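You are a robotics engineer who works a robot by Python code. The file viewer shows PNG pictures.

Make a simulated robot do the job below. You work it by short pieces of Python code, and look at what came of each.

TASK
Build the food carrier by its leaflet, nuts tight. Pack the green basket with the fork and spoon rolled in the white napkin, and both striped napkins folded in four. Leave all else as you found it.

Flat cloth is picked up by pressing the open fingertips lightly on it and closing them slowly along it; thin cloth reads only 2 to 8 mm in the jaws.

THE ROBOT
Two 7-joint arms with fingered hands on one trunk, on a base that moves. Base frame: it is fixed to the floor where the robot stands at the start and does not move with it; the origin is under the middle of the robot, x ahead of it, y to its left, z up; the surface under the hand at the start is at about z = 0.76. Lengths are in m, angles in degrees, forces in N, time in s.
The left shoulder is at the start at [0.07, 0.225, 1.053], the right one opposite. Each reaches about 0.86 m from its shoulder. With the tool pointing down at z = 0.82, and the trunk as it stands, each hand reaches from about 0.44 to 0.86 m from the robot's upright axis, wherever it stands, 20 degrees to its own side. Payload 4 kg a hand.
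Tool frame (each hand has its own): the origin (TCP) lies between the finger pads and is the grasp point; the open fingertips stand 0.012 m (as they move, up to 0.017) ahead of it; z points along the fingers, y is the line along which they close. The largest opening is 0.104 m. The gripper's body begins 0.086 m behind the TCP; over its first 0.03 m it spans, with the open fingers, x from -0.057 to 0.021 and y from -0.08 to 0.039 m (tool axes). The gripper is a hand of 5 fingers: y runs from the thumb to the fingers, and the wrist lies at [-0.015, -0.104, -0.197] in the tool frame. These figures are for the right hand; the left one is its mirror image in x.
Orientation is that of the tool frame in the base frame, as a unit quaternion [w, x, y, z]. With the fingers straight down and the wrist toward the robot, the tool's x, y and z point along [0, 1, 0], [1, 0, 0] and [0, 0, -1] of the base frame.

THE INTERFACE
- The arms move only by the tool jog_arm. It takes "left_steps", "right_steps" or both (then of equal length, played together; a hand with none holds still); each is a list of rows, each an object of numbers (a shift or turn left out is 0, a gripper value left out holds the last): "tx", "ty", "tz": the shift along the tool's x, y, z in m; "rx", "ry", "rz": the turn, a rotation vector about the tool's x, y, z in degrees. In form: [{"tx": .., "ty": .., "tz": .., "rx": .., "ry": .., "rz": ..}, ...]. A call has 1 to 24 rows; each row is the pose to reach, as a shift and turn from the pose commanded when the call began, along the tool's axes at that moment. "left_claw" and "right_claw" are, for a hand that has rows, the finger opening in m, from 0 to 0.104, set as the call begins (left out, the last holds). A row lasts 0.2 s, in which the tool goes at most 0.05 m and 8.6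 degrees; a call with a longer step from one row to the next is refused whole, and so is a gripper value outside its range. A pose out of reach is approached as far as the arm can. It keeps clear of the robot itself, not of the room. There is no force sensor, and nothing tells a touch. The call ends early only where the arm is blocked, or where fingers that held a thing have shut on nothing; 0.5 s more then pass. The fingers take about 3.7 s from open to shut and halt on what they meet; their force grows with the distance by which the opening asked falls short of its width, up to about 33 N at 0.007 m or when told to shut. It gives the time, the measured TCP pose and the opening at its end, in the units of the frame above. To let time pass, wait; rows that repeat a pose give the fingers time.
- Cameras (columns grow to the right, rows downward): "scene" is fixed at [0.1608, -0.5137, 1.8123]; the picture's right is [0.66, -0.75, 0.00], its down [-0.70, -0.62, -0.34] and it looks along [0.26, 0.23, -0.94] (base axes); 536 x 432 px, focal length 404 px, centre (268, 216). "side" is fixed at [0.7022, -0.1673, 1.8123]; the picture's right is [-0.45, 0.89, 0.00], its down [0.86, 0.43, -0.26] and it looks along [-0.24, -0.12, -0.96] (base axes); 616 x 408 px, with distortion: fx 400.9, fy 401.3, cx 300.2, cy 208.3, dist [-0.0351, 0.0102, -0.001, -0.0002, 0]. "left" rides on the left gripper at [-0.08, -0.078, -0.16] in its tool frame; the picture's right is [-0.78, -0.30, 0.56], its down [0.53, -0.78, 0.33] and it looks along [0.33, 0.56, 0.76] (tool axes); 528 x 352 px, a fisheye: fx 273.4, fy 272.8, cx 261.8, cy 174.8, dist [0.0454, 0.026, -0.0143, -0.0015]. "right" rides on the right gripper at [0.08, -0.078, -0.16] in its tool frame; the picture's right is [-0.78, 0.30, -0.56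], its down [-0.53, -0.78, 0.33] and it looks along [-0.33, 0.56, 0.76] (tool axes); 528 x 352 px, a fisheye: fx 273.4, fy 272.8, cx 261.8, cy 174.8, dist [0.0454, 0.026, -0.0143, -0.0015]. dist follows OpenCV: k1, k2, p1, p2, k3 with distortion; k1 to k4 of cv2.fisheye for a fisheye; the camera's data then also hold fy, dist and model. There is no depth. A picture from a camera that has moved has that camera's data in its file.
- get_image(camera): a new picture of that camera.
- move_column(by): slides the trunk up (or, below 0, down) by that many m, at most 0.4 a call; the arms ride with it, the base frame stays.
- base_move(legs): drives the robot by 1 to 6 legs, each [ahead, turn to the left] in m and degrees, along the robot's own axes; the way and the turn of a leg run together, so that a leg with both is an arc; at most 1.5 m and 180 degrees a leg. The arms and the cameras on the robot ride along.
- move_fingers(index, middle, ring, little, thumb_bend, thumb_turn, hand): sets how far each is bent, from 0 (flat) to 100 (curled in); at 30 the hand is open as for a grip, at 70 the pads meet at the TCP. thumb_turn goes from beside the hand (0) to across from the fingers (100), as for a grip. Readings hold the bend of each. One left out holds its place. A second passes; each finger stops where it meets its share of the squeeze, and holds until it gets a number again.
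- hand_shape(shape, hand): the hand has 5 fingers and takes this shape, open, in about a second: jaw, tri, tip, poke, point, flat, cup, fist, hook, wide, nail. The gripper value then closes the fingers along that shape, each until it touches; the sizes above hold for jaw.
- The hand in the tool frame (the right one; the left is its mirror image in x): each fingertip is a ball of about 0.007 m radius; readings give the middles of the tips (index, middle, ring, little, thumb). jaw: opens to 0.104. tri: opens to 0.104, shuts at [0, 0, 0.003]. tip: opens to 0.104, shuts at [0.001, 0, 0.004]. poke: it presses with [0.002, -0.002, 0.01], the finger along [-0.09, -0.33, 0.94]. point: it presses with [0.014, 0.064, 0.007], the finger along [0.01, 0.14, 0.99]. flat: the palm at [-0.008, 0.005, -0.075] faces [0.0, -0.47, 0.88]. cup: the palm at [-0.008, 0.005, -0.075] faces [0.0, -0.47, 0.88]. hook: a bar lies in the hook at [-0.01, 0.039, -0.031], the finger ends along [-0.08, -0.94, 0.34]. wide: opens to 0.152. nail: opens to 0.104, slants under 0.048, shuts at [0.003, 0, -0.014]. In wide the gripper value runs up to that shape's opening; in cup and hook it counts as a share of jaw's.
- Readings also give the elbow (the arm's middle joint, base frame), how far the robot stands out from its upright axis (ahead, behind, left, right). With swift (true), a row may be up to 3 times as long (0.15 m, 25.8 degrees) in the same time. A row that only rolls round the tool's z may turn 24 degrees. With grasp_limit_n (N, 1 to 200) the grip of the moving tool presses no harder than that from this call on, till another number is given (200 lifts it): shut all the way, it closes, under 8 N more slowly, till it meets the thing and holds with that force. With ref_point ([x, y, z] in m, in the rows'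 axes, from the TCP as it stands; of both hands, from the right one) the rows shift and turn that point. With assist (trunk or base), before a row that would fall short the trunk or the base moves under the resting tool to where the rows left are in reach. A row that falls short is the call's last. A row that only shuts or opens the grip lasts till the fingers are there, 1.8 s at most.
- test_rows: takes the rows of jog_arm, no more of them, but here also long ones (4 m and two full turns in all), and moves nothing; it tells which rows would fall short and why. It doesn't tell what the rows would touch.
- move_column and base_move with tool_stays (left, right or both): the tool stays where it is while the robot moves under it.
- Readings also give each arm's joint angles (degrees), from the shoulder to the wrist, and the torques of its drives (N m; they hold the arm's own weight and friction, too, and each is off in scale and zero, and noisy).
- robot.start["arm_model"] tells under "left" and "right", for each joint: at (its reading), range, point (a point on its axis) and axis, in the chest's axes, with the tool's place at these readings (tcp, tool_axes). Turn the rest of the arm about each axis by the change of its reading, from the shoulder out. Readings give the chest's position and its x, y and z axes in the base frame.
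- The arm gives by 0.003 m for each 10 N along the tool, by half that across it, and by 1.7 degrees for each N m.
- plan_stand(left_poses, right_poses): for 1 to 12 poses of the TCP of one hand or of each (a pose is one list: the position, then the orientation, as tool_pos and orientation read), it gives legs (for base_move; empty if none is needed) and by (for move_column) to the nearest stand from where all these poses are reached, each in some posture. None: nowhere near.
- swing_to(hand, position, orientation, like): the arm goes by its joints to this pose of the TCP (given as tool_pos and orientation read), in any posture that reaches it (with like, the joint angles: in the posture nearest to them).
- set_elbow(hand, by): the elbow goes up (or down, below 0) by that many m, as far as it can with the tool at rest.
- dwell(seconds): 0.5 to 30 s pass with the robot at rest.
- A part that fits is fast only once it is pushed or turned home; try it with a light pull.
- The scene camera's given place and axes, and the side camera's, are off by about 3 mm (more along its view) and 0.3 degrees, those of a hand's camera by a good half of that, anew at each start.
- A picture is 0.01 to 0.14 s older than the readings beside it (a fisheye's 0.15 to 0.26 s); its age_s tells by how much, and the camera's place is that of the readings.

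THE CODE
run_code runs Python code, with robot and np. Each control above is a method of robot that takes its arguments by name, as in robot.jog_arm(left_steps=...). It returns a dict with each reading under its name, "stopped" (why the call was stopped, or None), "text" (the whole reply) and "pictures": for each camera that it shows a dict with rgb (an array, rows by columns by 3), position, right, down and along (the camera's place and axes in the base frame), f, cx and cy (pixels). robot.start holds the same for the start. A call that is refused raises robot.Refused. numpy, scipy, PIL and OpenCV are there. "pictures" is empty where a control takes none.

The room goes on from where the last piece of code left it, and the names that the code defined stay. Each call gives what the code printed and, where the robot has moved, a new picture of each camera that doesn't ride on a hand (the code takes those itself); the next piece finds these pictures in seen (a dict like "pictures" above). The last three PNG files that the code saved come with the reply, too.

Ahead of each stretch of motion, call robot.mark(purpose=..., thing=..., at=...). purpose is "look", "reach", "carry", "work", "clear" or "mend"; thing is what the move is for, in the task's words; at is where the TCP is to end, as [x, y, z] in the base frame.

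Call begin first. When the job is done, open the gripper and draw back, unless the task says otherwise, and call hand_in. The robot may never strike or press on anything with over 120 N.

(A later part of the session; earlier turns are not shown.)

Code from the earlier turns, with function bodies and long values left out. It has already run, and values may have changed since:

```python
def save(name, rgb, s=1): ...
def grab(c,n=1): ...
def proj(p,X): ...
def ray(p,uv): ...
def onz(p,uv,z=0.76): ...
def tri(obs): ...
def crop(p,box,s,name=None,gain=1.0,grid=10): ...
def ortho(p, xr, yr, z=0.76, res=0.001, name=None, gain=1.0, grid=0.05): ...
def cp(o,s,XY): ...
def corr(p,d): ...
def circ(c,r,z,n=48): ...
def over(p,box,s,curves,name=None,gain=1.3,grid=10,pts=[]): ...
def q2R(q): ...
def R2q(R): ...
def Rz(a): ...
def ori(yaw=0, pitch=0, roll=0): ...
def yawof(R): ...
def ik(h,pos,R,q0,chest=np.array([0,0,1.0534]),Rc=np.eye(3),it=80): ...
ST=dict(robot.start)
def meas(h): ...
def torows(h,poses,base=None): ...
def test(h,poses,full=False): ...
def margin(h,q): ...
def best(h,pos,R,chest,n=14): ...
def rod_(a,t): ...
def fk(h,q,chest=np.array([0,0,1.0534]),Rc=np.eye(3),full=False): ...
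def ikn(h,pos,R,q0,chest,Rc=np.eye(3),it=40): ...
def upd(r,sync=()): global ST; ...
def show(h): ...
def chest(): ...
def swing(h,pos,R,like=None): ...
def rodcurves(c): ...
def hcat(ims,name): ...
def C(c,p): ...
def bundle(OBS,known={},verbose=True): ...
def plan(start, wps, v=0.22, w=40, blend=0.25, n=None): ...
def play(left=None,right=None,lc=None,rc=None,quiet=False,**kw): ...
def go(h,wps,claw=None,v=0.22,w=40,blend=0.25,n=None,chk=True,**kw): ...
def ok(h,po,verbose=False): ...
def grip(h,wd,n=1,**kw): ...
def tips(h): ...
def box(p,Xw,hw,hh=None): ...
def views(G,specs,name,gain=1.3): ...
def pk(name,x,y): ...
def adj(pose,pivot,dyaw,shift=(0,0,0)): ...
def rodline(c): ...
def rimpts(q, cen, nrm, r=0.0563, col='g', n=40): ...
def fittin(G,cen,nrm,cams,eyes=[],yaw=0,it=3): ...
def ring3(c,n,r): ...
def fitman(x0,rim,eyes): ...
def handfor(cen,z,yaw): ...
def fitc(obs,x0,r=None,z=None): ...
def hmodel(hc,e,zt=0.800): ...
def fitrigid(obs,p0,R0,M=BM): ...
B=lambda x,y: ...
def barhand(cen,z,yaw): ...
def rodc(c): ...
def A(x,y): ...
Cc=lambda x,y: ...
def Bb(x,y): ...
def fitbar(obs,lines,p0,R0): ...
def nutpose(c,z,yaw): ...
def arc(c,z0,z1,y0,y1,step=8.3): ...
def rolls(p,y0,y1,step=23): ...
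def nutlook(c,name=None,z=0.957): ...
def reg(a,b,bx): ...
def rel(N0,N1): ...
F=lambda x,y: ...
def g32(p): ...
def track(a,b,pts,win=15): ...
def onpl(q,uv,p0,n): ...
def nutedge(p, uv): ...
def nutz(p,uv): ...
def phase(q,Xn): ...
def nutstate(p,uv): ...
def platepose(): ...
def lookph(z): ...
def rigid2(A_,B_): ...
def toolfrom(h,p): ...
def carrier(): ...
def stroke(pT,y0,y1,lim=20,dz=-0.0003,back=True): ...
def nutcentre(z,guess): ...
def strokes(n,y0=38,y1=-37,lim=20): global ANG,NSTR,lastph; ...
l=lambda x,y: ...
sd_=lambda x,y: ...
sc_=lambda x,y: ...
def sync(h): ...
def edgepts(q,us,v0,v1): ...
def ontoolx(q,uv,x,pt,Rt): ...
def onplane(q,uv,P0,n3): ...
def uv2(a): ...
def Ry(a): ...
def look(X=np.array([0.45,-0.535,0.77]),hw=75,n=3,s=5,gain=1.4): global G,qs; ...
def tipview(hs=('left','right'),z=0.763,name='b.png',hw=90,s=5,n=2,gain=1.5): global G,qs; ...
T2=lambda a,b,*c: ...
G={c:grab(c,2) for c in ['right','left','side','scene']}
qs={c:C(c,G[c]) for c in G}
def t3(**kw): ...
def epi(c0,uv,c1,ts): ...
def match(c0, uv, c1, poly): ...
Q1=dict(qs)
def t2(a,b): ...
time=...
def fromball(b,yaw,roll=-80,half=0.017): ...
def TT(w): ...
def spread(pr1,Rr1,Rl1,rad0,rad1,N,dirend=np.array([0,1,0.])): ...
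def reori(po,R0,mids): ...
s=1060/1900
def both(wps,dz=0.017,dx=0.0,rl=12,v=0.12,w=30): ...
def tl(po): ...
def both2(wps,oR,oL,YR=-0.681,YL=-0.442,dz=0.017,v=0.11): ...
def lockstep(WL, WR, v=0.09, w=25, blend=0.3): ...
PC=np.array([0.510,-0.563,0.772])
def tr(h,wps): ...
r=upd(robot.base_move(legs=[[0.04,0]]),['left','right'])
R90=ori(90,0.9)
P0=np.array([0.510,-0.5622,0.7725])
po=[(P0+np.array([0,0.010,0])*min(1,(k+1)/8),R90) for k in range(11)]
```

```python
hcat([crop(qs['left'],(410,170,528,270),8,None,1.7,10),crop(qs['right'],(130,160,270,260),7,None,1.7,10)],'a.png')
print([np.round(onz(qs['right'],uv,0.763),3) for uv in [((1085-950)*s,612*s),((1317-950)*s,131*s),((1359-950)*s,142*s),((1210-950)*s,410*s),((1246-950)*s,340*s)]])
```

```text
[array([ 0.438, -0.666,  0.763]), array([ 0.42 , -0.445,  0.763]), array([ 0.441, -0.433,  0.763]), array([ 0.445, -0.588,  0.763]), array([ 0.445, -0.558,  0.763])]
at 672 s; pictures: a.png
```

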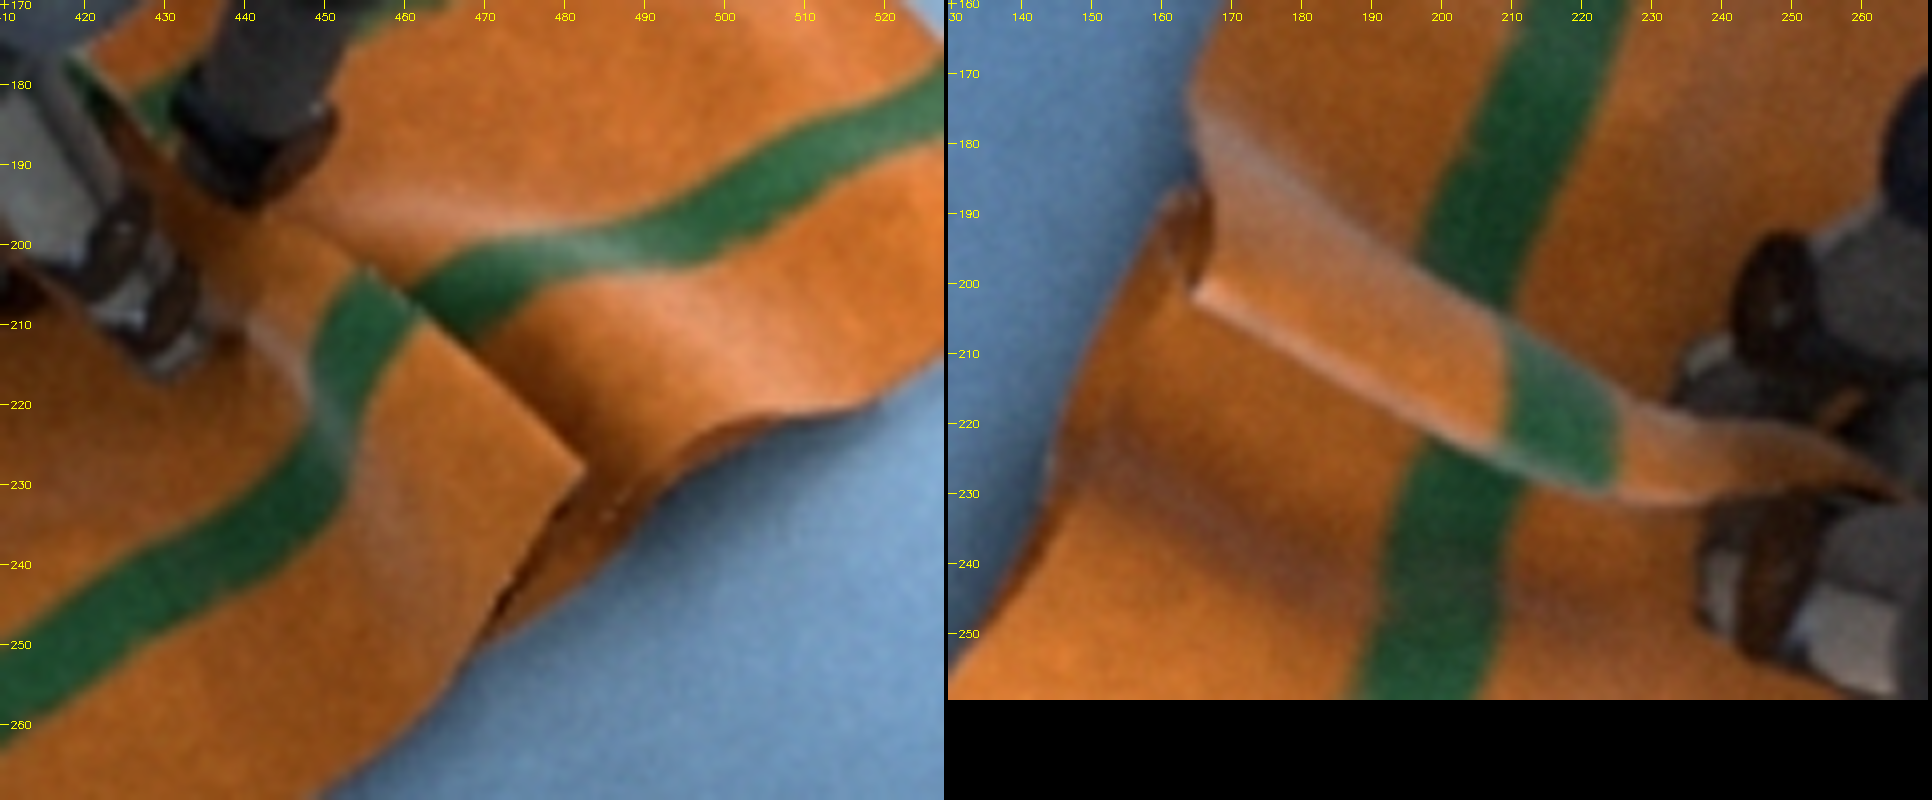

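```python
robot.mark(purpose='carry',thing='orange striped napkin',at=[0.51,-0.556,0.93])
grip('right',0.0,n=1,grasp_limit_n=14,quiet=True)
go('right',[([0.51,-0.554,0.79],R90,0.04),([0.51,-0.556,0.835],R90,0.07)]); print(np.round(np.array(ST['right_fingertips'])[[0,1,4]],4))
look(np.array([0.51,-0.563,0.8]),85,2,5)
```

```text
right t=674.8 [ 0.5103 -0.5562  0.8349] yaw 89.8 z [-0.006  0.016 -1.   ] err mm [ 0.3 -0.2 -0.1] deg [ 0.   0.3 -0.2] w 0.0 q [93, 3, -99, 78, 112, -47, -28] stop None
[[ 0.0093  0.0012  0.0042]
 [-0.0064  0.002   0.0033]
 [ 0.0002 -0.0116  0.0034]]
b.png [('scene', (289, 184, 459, 354), 5, 0), ('side', (113, 96, 283, 266), 5, 854)]
at 675 s; pictures: scene, side, a.png, b.png
```

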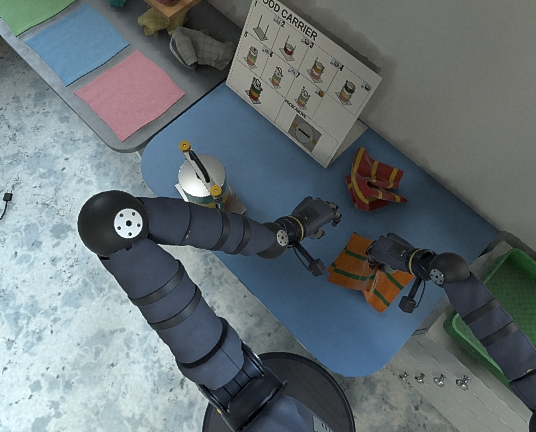

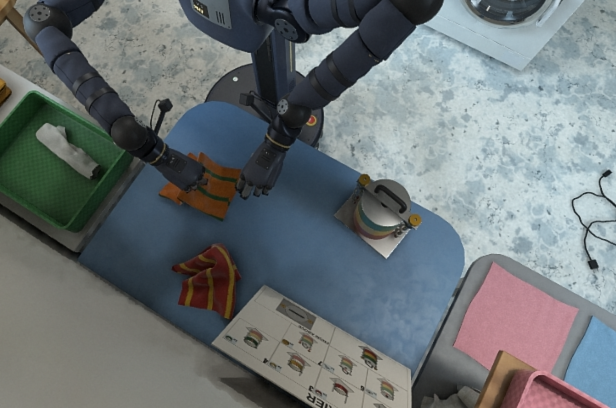

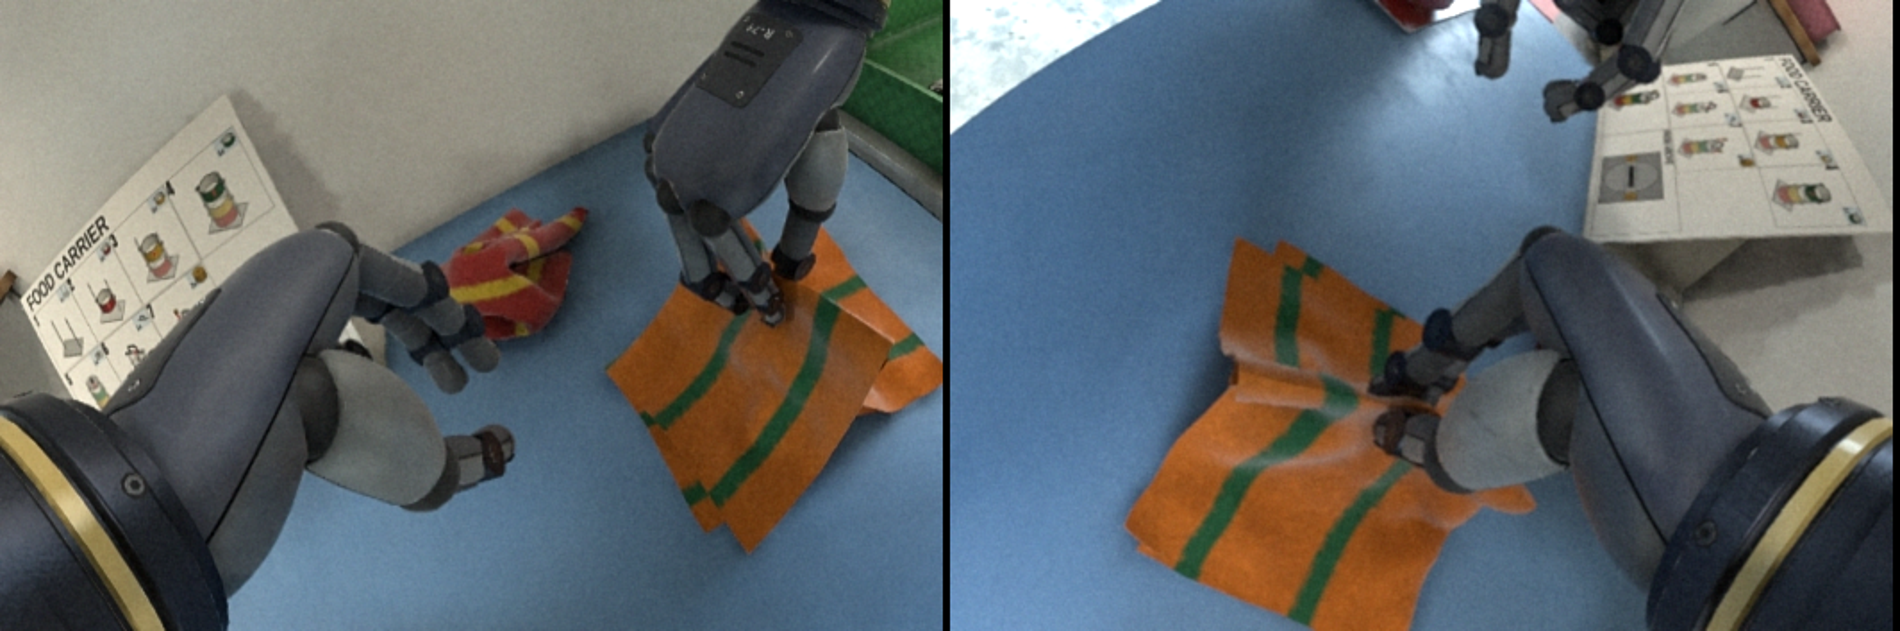

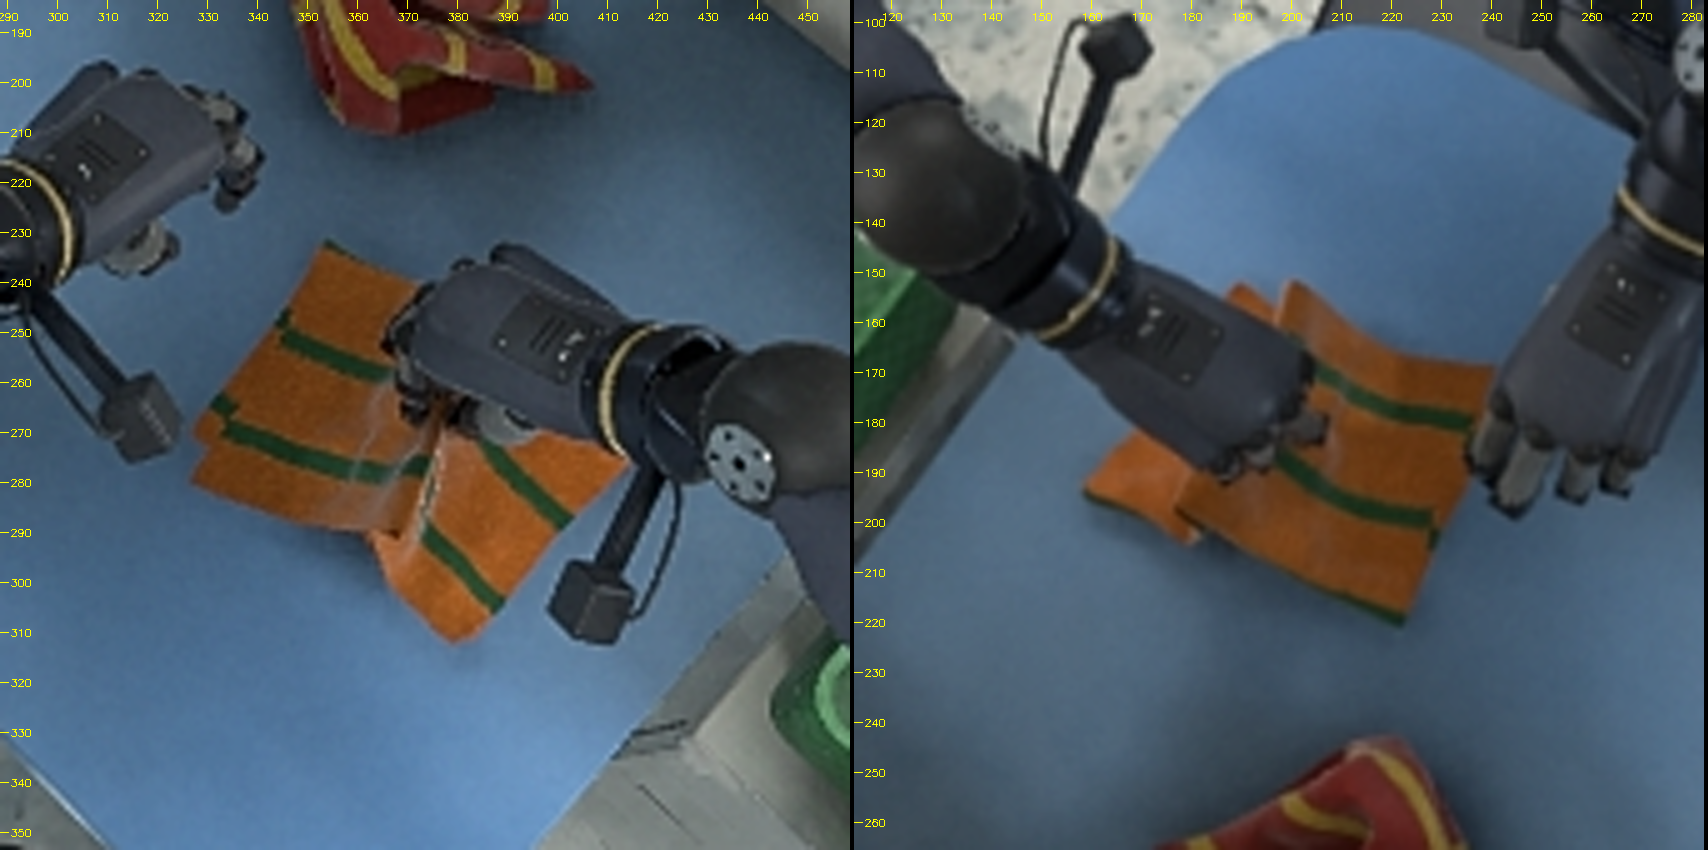

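```python
go('right',[([0.515,-0.56,0.90],R90,0.09),([0.53,-0.60,0.955],ori(80,2),0.1)]); print(np.round(np.array(ST['right_fingertips'])[[0,1,4]],4))
time.sleep(0.7)
look(np.array([0.53,-0.60,0.9]),70,1,6)
```

```text
right t=677.0 [ 0.5306 -0.6007  0.9545] yaw 80.1 z [ 0.007  0.032 -0.999] err mm [ 0.6 -0.7 -0.5] deg [-0.2 -0.   0.1] w 0.0 q [106, 11, -95, 82, 117, -53, -18] stop None
[[ 0.0093  0.0012  0.0042]
 [-0.0064  0.002   0.0033]
 [ 0.0002 -0.0116  0.0034]]
b.png [('scene', (333, 193, 473, 333), 6, 0), ('side', (101, 98, 241, 238), 6, 844)]
at 679 s; pictures: scene, side, a.png, b.png
```

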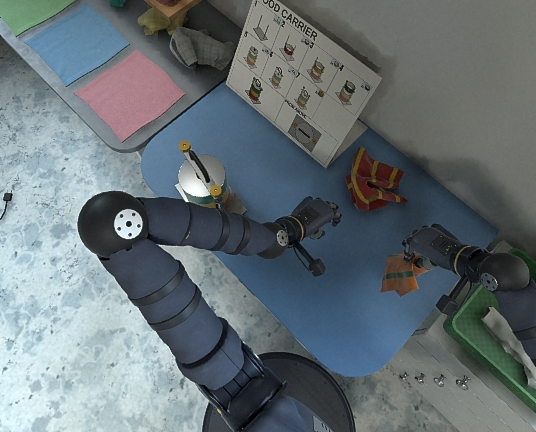

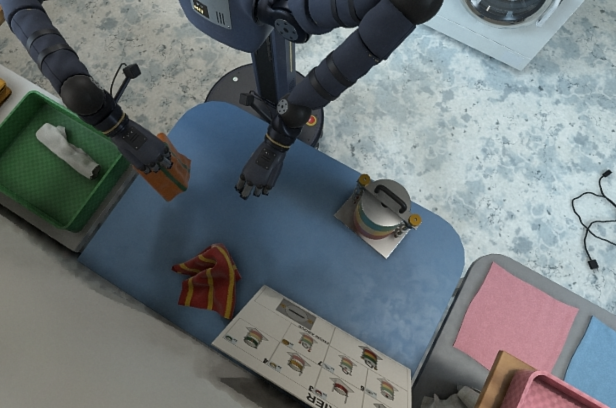

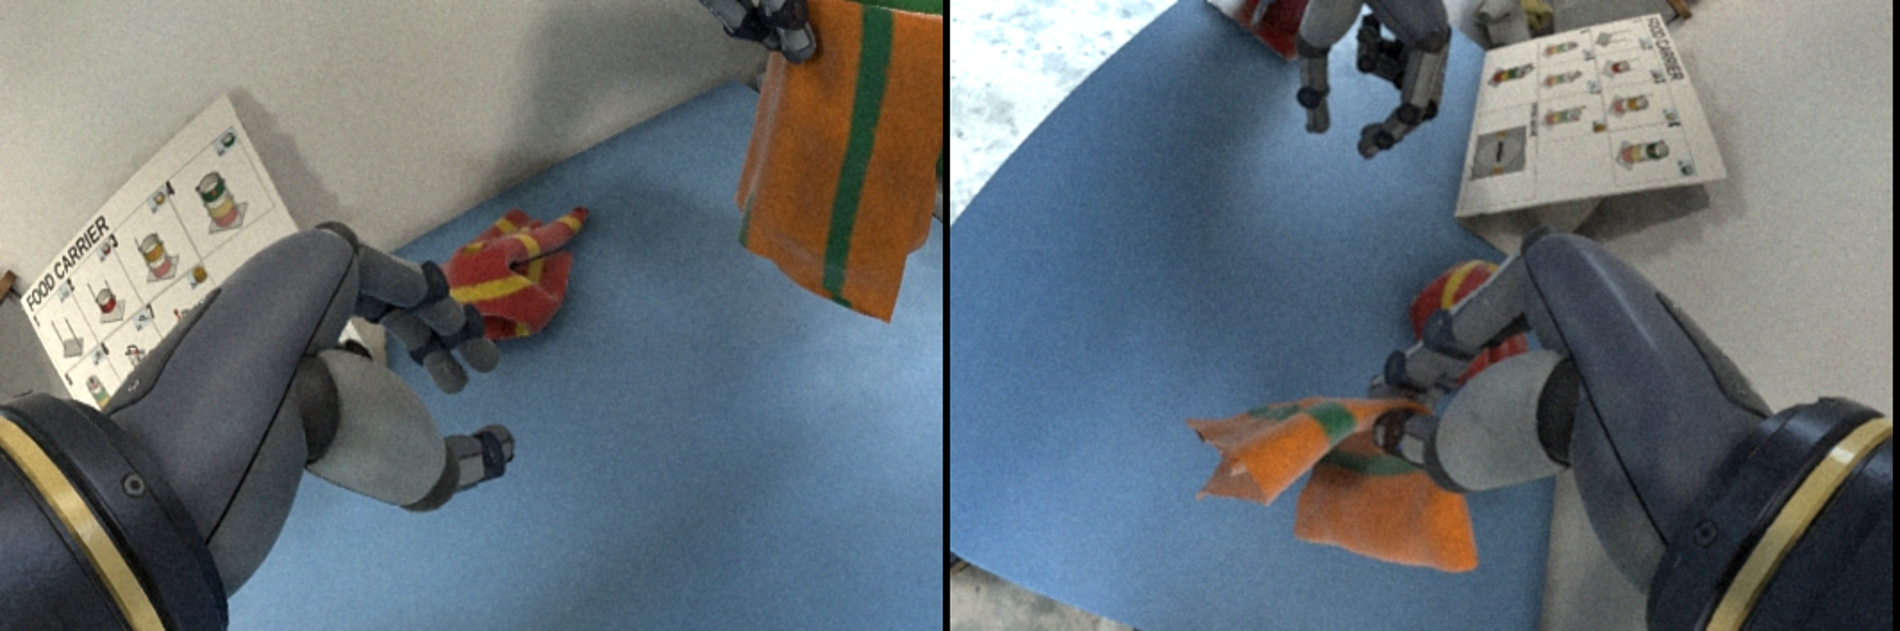

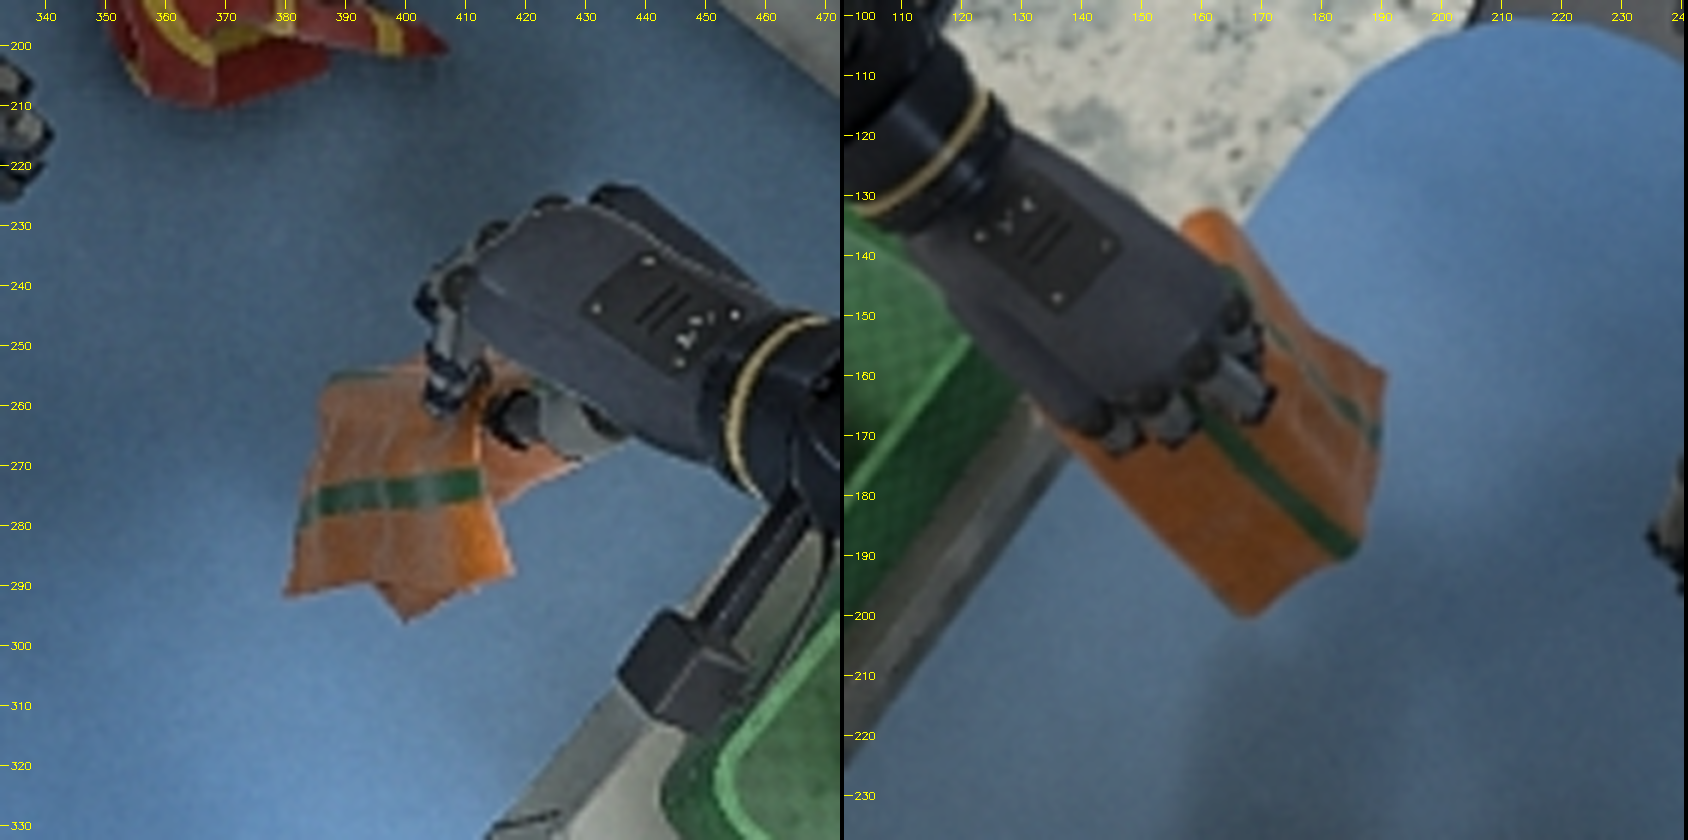

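```python
look(np.array([0.53,-0.60,0.9]),70,3,6)
p,R=meas('right')
def tool(X): return np.round((np.array(X[0])-p)@R,3),X[1]
print('near bottom',tool(t3(left=(891*s,322*s),scene=(380,292),side=(190.5,159.5))))
print('near bottom2',tool(t3(right=((1198-950)*s,497*s),scene=(400,296))))
print('ridge near',tool(t3(right=((1270-950)*s,503*s),scene=(418,288))),tool(t3(right=((1270-950)*s,503*s),side=(160,133))))
print('far bottom',tool(t3(left=(738*s,200*s),side=(168,200))))
print('mid bottom',tool(t3(left=(746*s,247*s),side=(185,189))))
print('ridge far',tool(t3(right=((1476-950)*s,568*s),scene=(437,266))),tool(t3(right=((1476-950)*s,568*s),side=(132,164))))
hcat([crop(qs['right'],(120,200,320,335),5,None,1.6,10),crop(qs['left'],(400,0,528,190),5,None,1.7,10)],'a.png')
```

```text
b.png [('scene', (333, 193, 473, 333), 6, 0), ('side', (101, 98, 241, 238), 6, 844)]
near bottom (array([ 0.061, -0.021,  0.14 ]), [1.93, 0.23, 0.51])
near bottom2 (array([ 0.04 , -0.057,  0.111]), [1.1, 0.45])
ridge near (array([ 0.034, -0.056,  0.006]), [0.73, 0.21]) (array([ 0.041, -0.054, -0.002]), [11.26, 2.84])
far bottom (array([-0.061,  0.011,  0.134]), [1.23, 0.59])
mid bottom (array([-0.013,  0.028,  0.127]), [0.25, 0.11])
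ridge far (array([-0.019, -0.05 , -0.034]), [13.06, 3.93]) (array([-0.051, -0.049, -0.005]), [0.68, 0.23])
at 679 s; pictures: b.png, a.png
```

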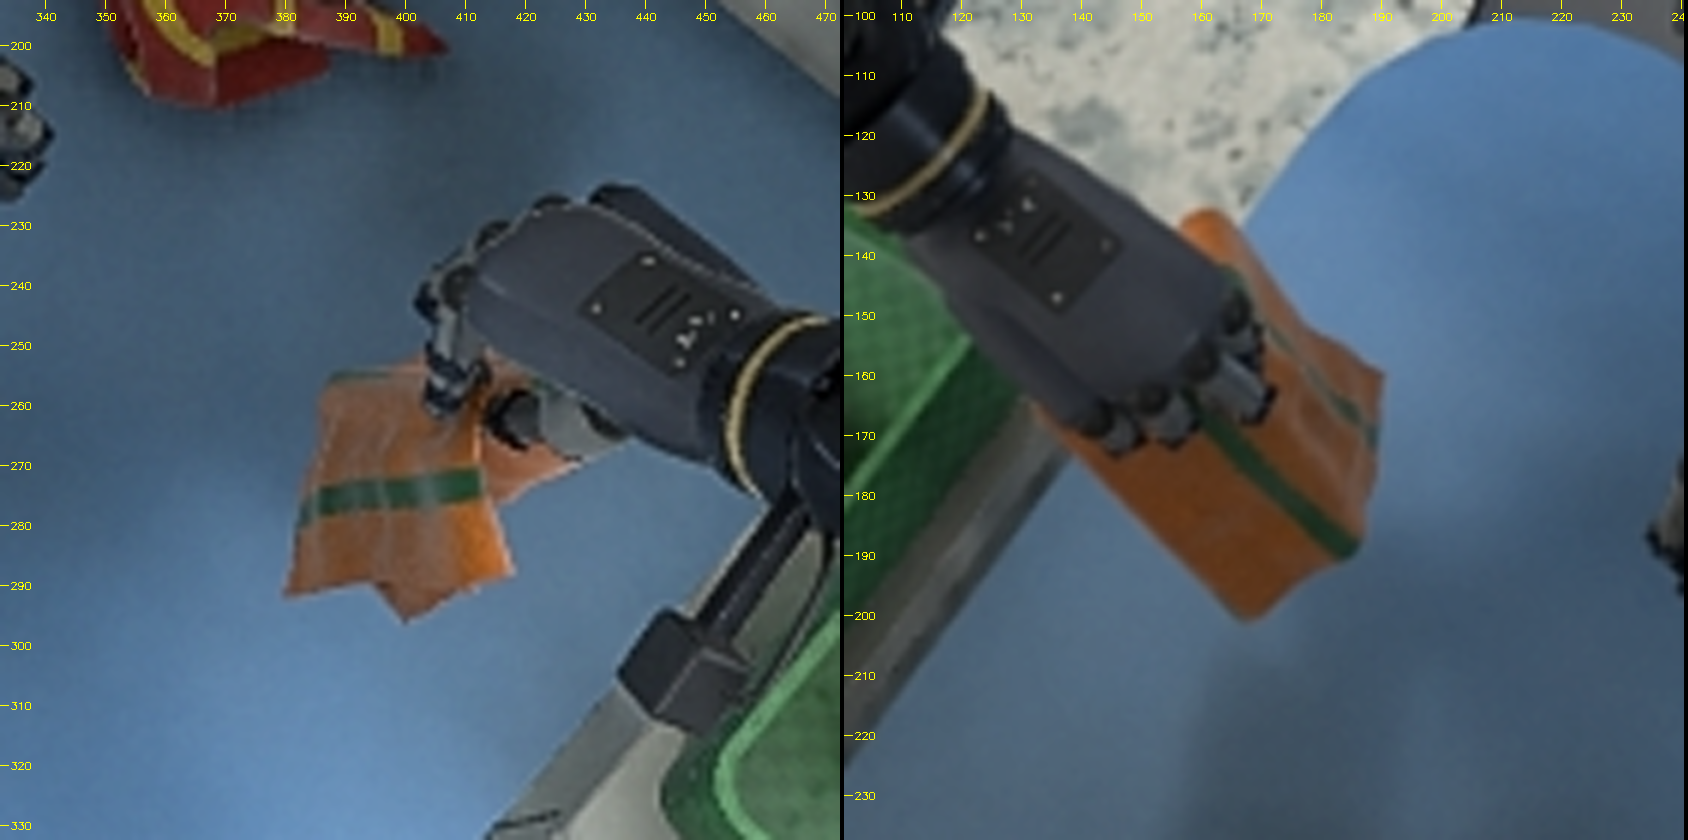

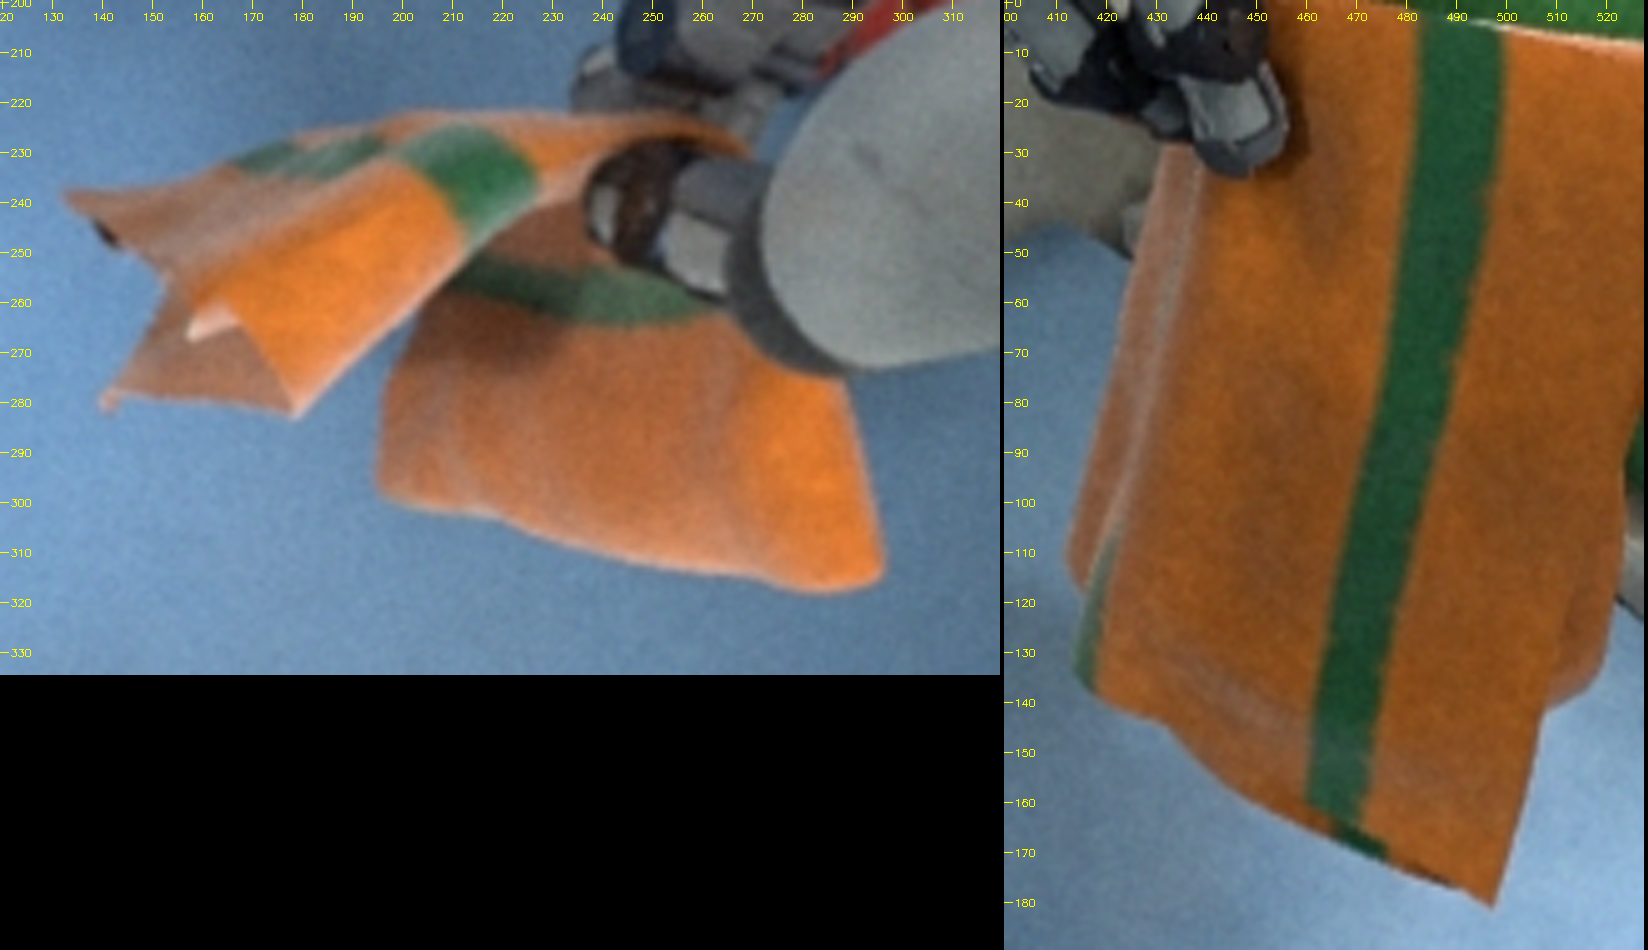

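```python
CAR=[([0.56,-0.68,0.995],ori(40,3,0)),([0.615,-0.84,0.998],ori(-20,5,2)),([0.668,-0.99,0.99],ori(-82,3,5)),([0.674,-1.052,0.925],ori(-95,0,5),0.1)]
LAY=[([0.674,-1.070,0.900],ori(-95,0,5)),([0.680,-1.025,0.874],ori(-95,14,5)),([0.686,-0.992,0.842],ori(-95,24,5)),([0.690,-0.974,0.808],ori(-95,30,4)),([0.691,-0.969,0.790],ori(-95,32,4))]
OUT=[([0.694,-0.925,0.805],ori(-95,30,4)),([0.67,-0.90,0.92],ori(-85,18,6))]
t=tr('right',[w_[:2] for w_ in CAR+LAY+OUT]); print(t)
if t.startswith('every'):
    robot.mark(purpose='carry',thing='orange striped napkin',at=[0.691,-0.969,0.79])
    go('right',CAR,v=0.18,w=40,blend=0.4); print(np.round(np.array(ST['right_fingertips'])[[0,1,4]],4))
    time.sleep(0.7)
    look(np.array([0.66,-0.98,0.85]),80,1,6)
    views(G,[('side',np.array([0.66,-0.98,0.85]),85,6)],'b.png',gain=1.6)
```

```text
right hand would fall short: row 11, 12 (row 11: the arm is stretched; short by 0.009 m and 1.0 degrees; another posture of the arm reaches the last pose; with assist the robot looks for a place from which the rows are in reach)
at 679 s; pictures: scene, side
```

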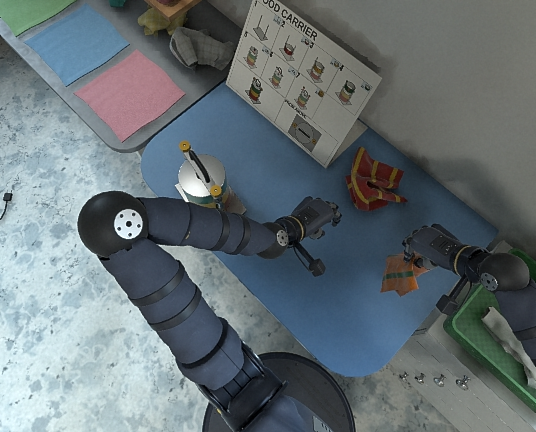

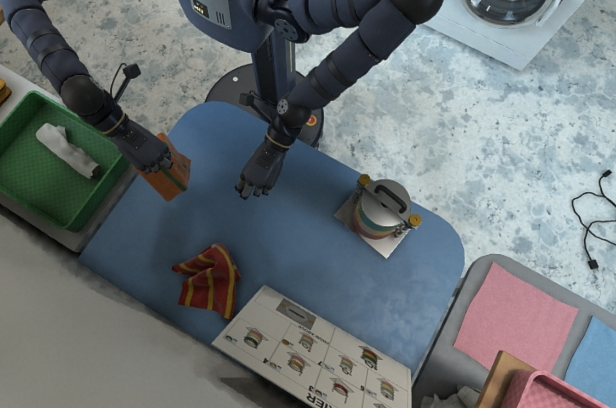

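```python
LAY=[([0.674,-1.070,0.900],ori(-95,0,5)),([0.680,-1.025,0.874],ori(-94,14,6)),([0.686,-0.992,0.842],ori(-93,24,7)),([0.689,-0.974,0.808],ori(-92,29,8)),([0.690,-0.969,0.790],ori(-92,31,8))]
OUT=[([0.690,-0.925,0.805],ori(-88,29,10)),([0.66,-0.90,0.92],ori(-80,18,10))]
t=tr('right',[w_[:2] for w_ in CAR+LAY+OUT]); print(t)
if t.startswith('every'):
    robot.mark(purpose='carry',thing='orange striped napkin',at=[0.690,-0.969,0.79])
    go('right',CAR,v=0.18,w=40,blend=0.4); print(np.round(np.array(ST['right_fingertips'])[[0,1,4]],4))
    time.sleep(0.7)
    look(np.array([0.66,-0.98,0.85]),80,1,6)
    views(G,[('side',np.array([0.66,-0.98,0.85]),85,6)],'b.png',gain=1.6)
```

```text
every row is in reach
right t=685.6 [ 0.6748 -1.0521  0.9242] yaw -94.9 z [ 0.086 -0.012 -0.996] err mm [ 0.8 -0.1 -0.8] deg [-0.2  0.1  0.1] w 0.0 q [112, 20, -126, 55, 88, -94, 119] stop None
[[ 0.0093  0.0012  0.0042]
 [-0.0076  0.0006  0.0045]
 [ 0.001  -0.0103  0.0045]]
b.png [('scene', (376, 254, 536, 414), 6, 0), ('side', (0, 76, 160, 236), 6, 964)]
b.png [('side', (0, 71, 170, 241), 6, 0)]
at 687 s; pictures: scene, side, a.png, b.png
```

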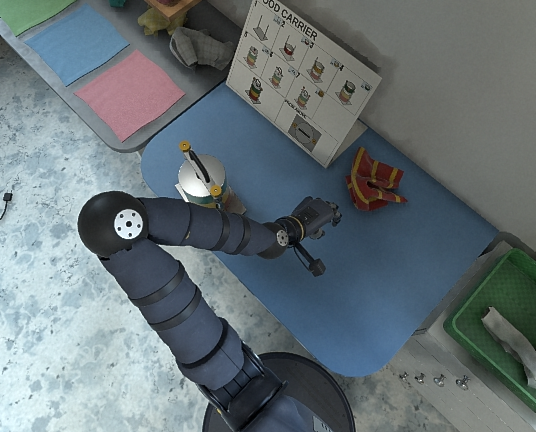

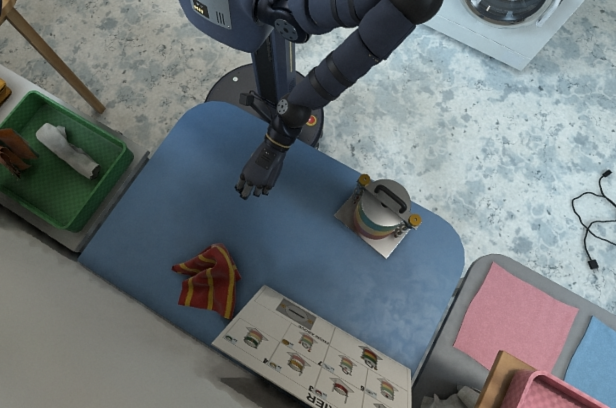

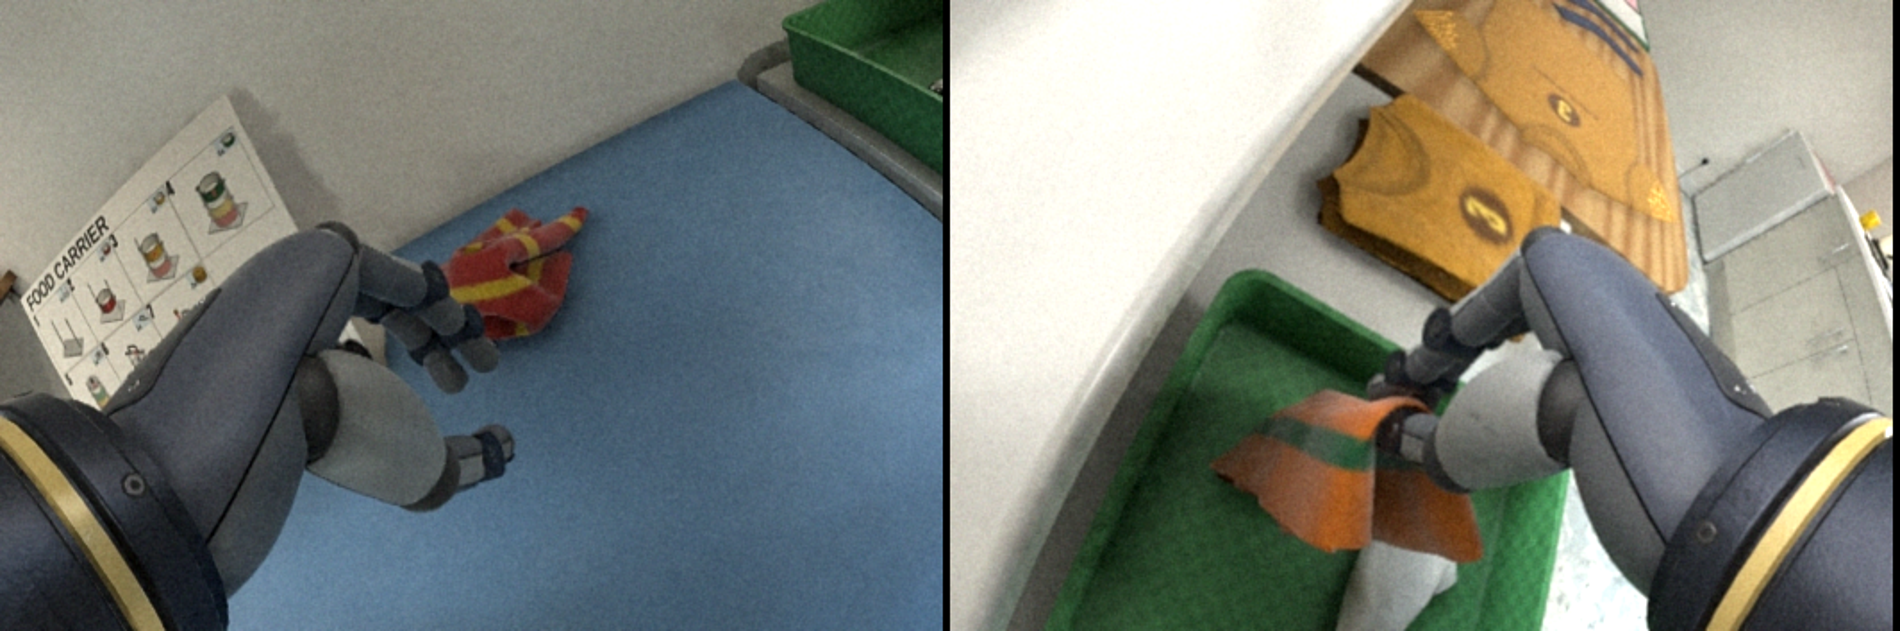

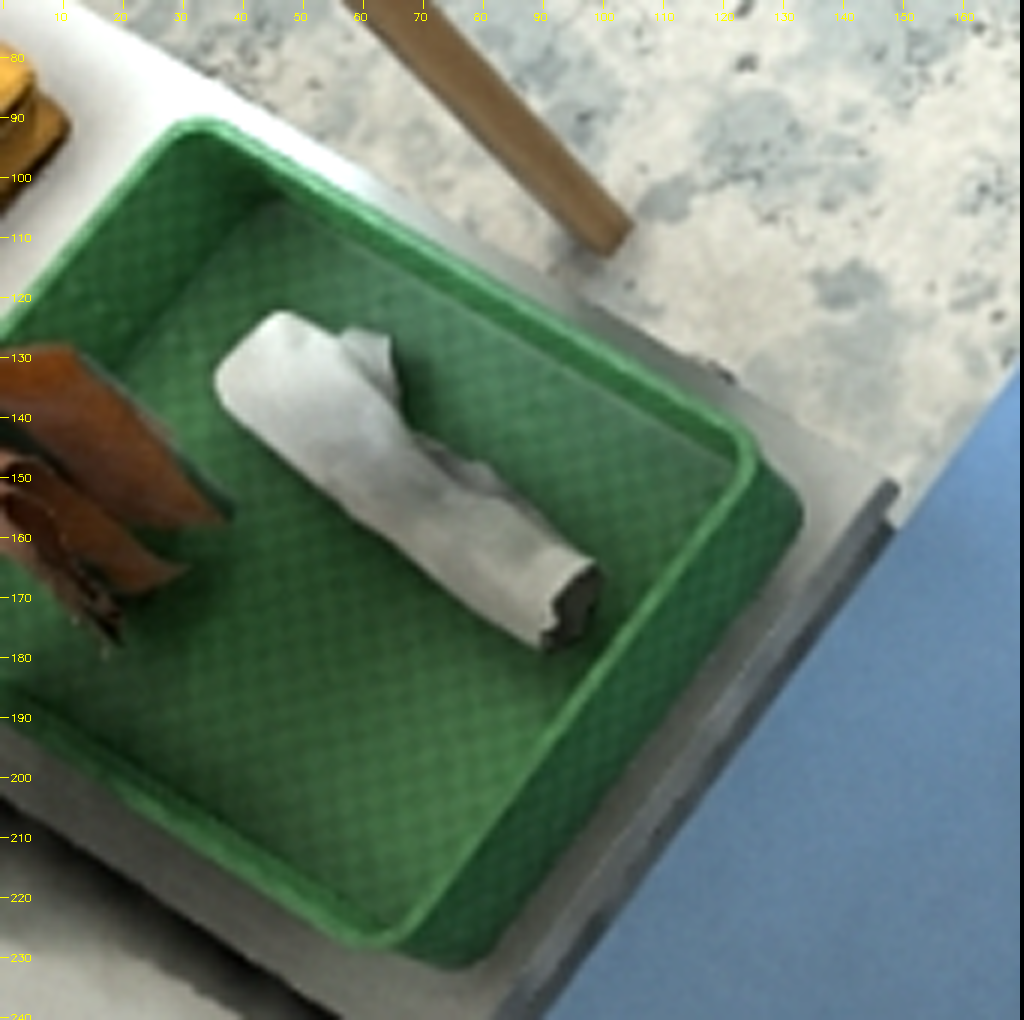

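```python
look(np.array([0.66,-0.98,0.85]),80,4,6)
p,R=meas('right')
hcat([crop(qs['right'],(130,195,320,330),6,None,2.0,10),crop(qs['side'],(0,115,55,190),11,None,2.2,10)],'b.png')
for nm,a,b in [('open bottom',(146,259),(17,178)),('open ridge',(233,305),(1,147)),('far ridge',(297,312),(11,128)),('far bottom',(232,298),(38,157)),('b2',(157,272),(30,166))]:
    print(nm,tool(t3(right=a,side=b)))
```

```text
b.png [('scene', (376, 254, 536, 414), 6, 0), ('side', (0, 76, 160, 236), 6, 964)]
open bottom (array([ 0.033, -0.035,  0.143]), [0.96, 0.38])
open ridge (array([-0.008, -0.059,  0.002]), [1.0, 0.27])
far ridge (array([-0.058, -0.046, -0.003]), [0.45, 0.14])
far bottom (array([-0.054, -0.043,  0.123]), [12.26, 4.96])
b2 (array([ 0.001, -0.038,  0.153]), [13.27, 5.42])
at 687 s; pictures: a.png, b.png
```

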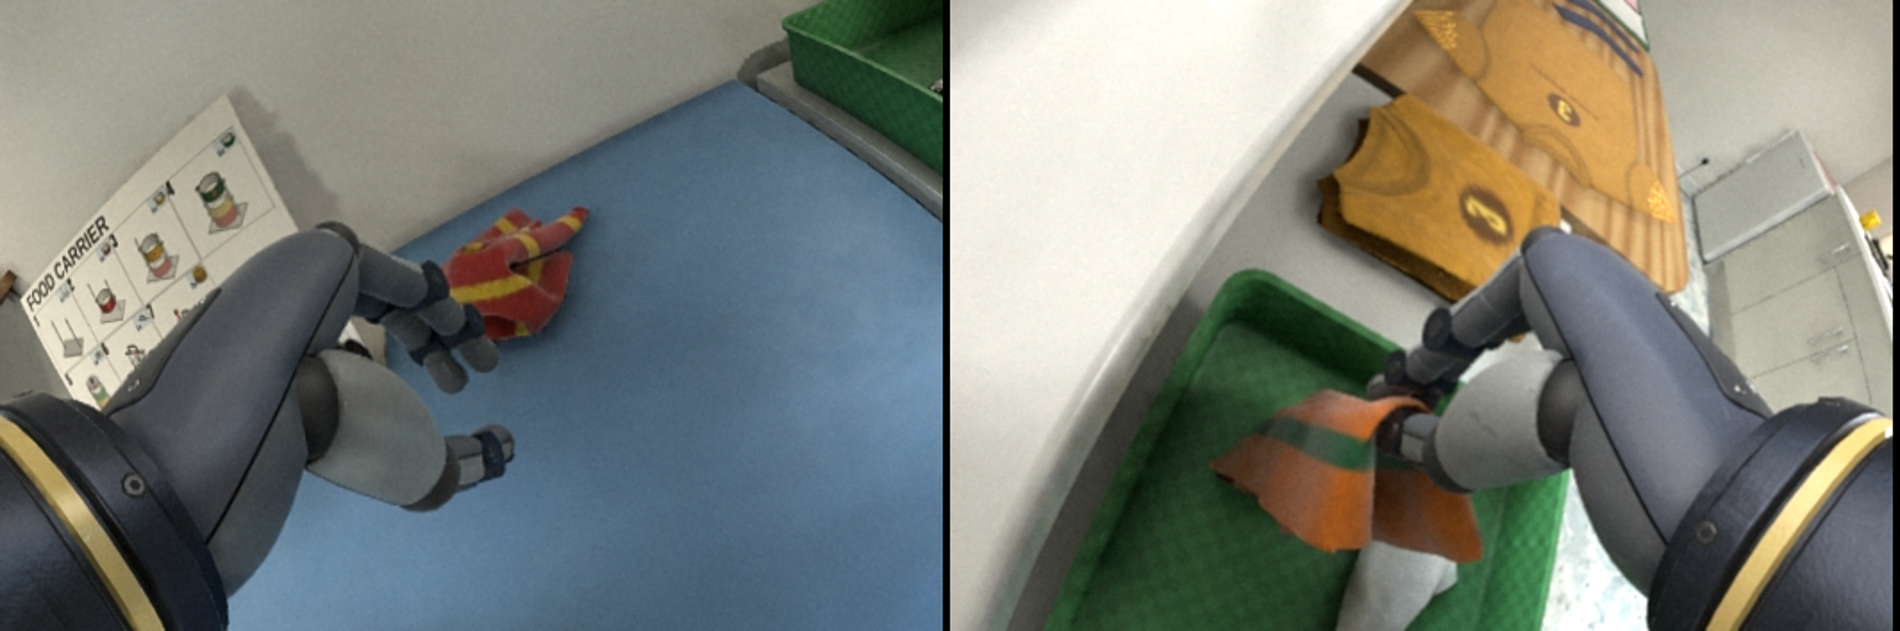

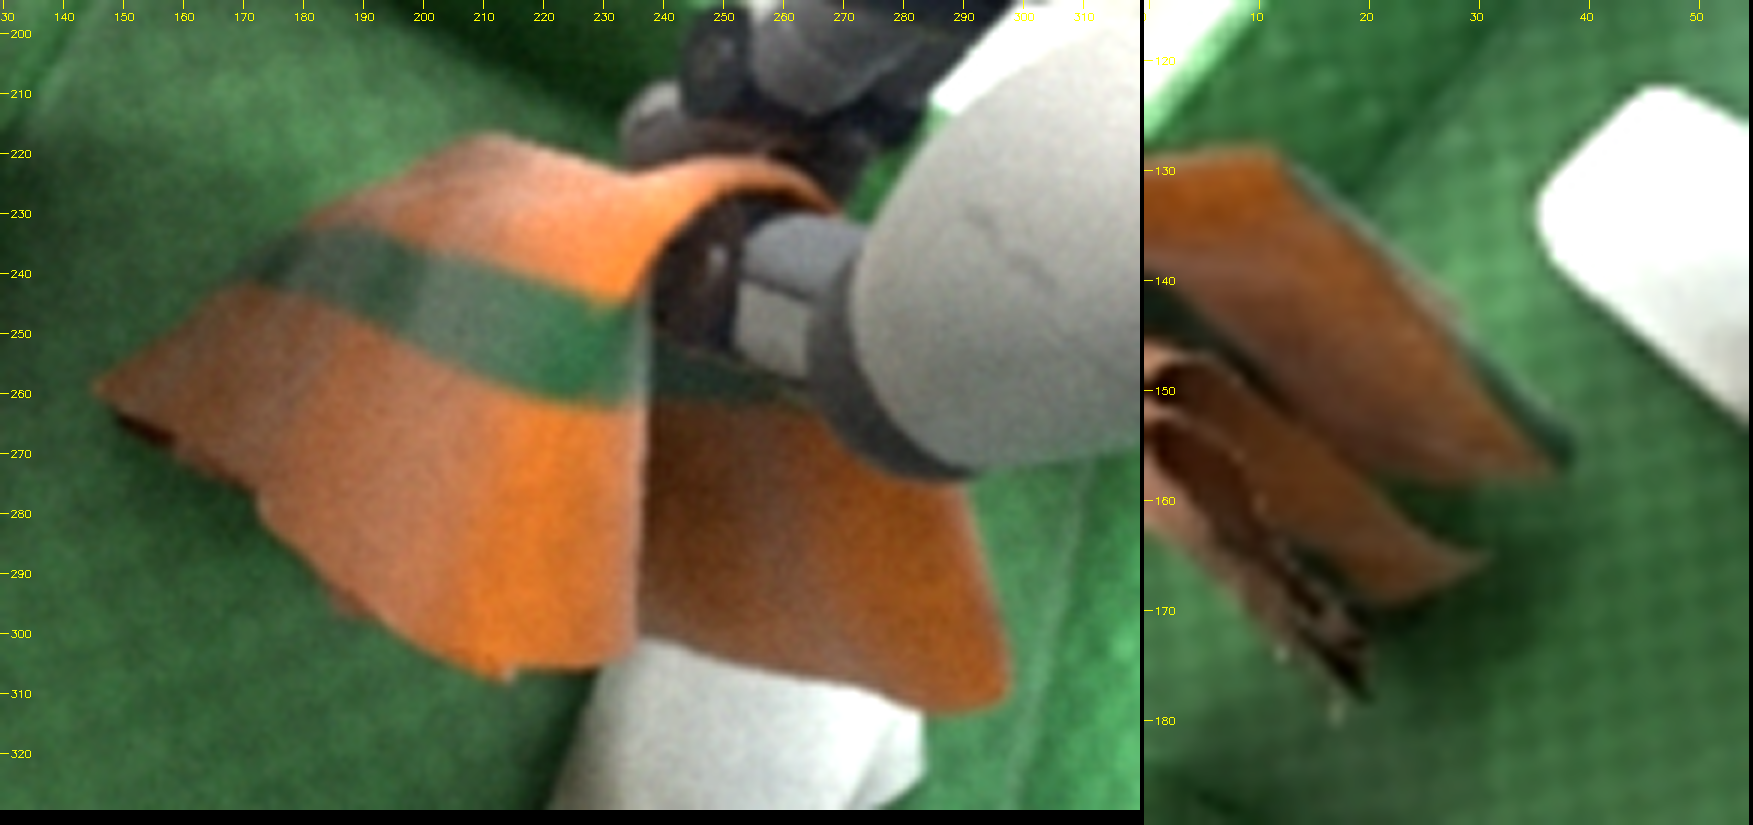

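```python
hcat([crop(Q1['right'],(200,0,290,70),8,None,1.0,10),crop(qs['right'],(0,0,300,352),2,None,0.85,20)],'a.png')
print(qs['right']['position'],Q1['right']['position'])
```

```text
[ 0.745  -0.9789  1.0912] [ 0.2927 -0.6544  1.0303]
at 687 s; pictures: a.png
```

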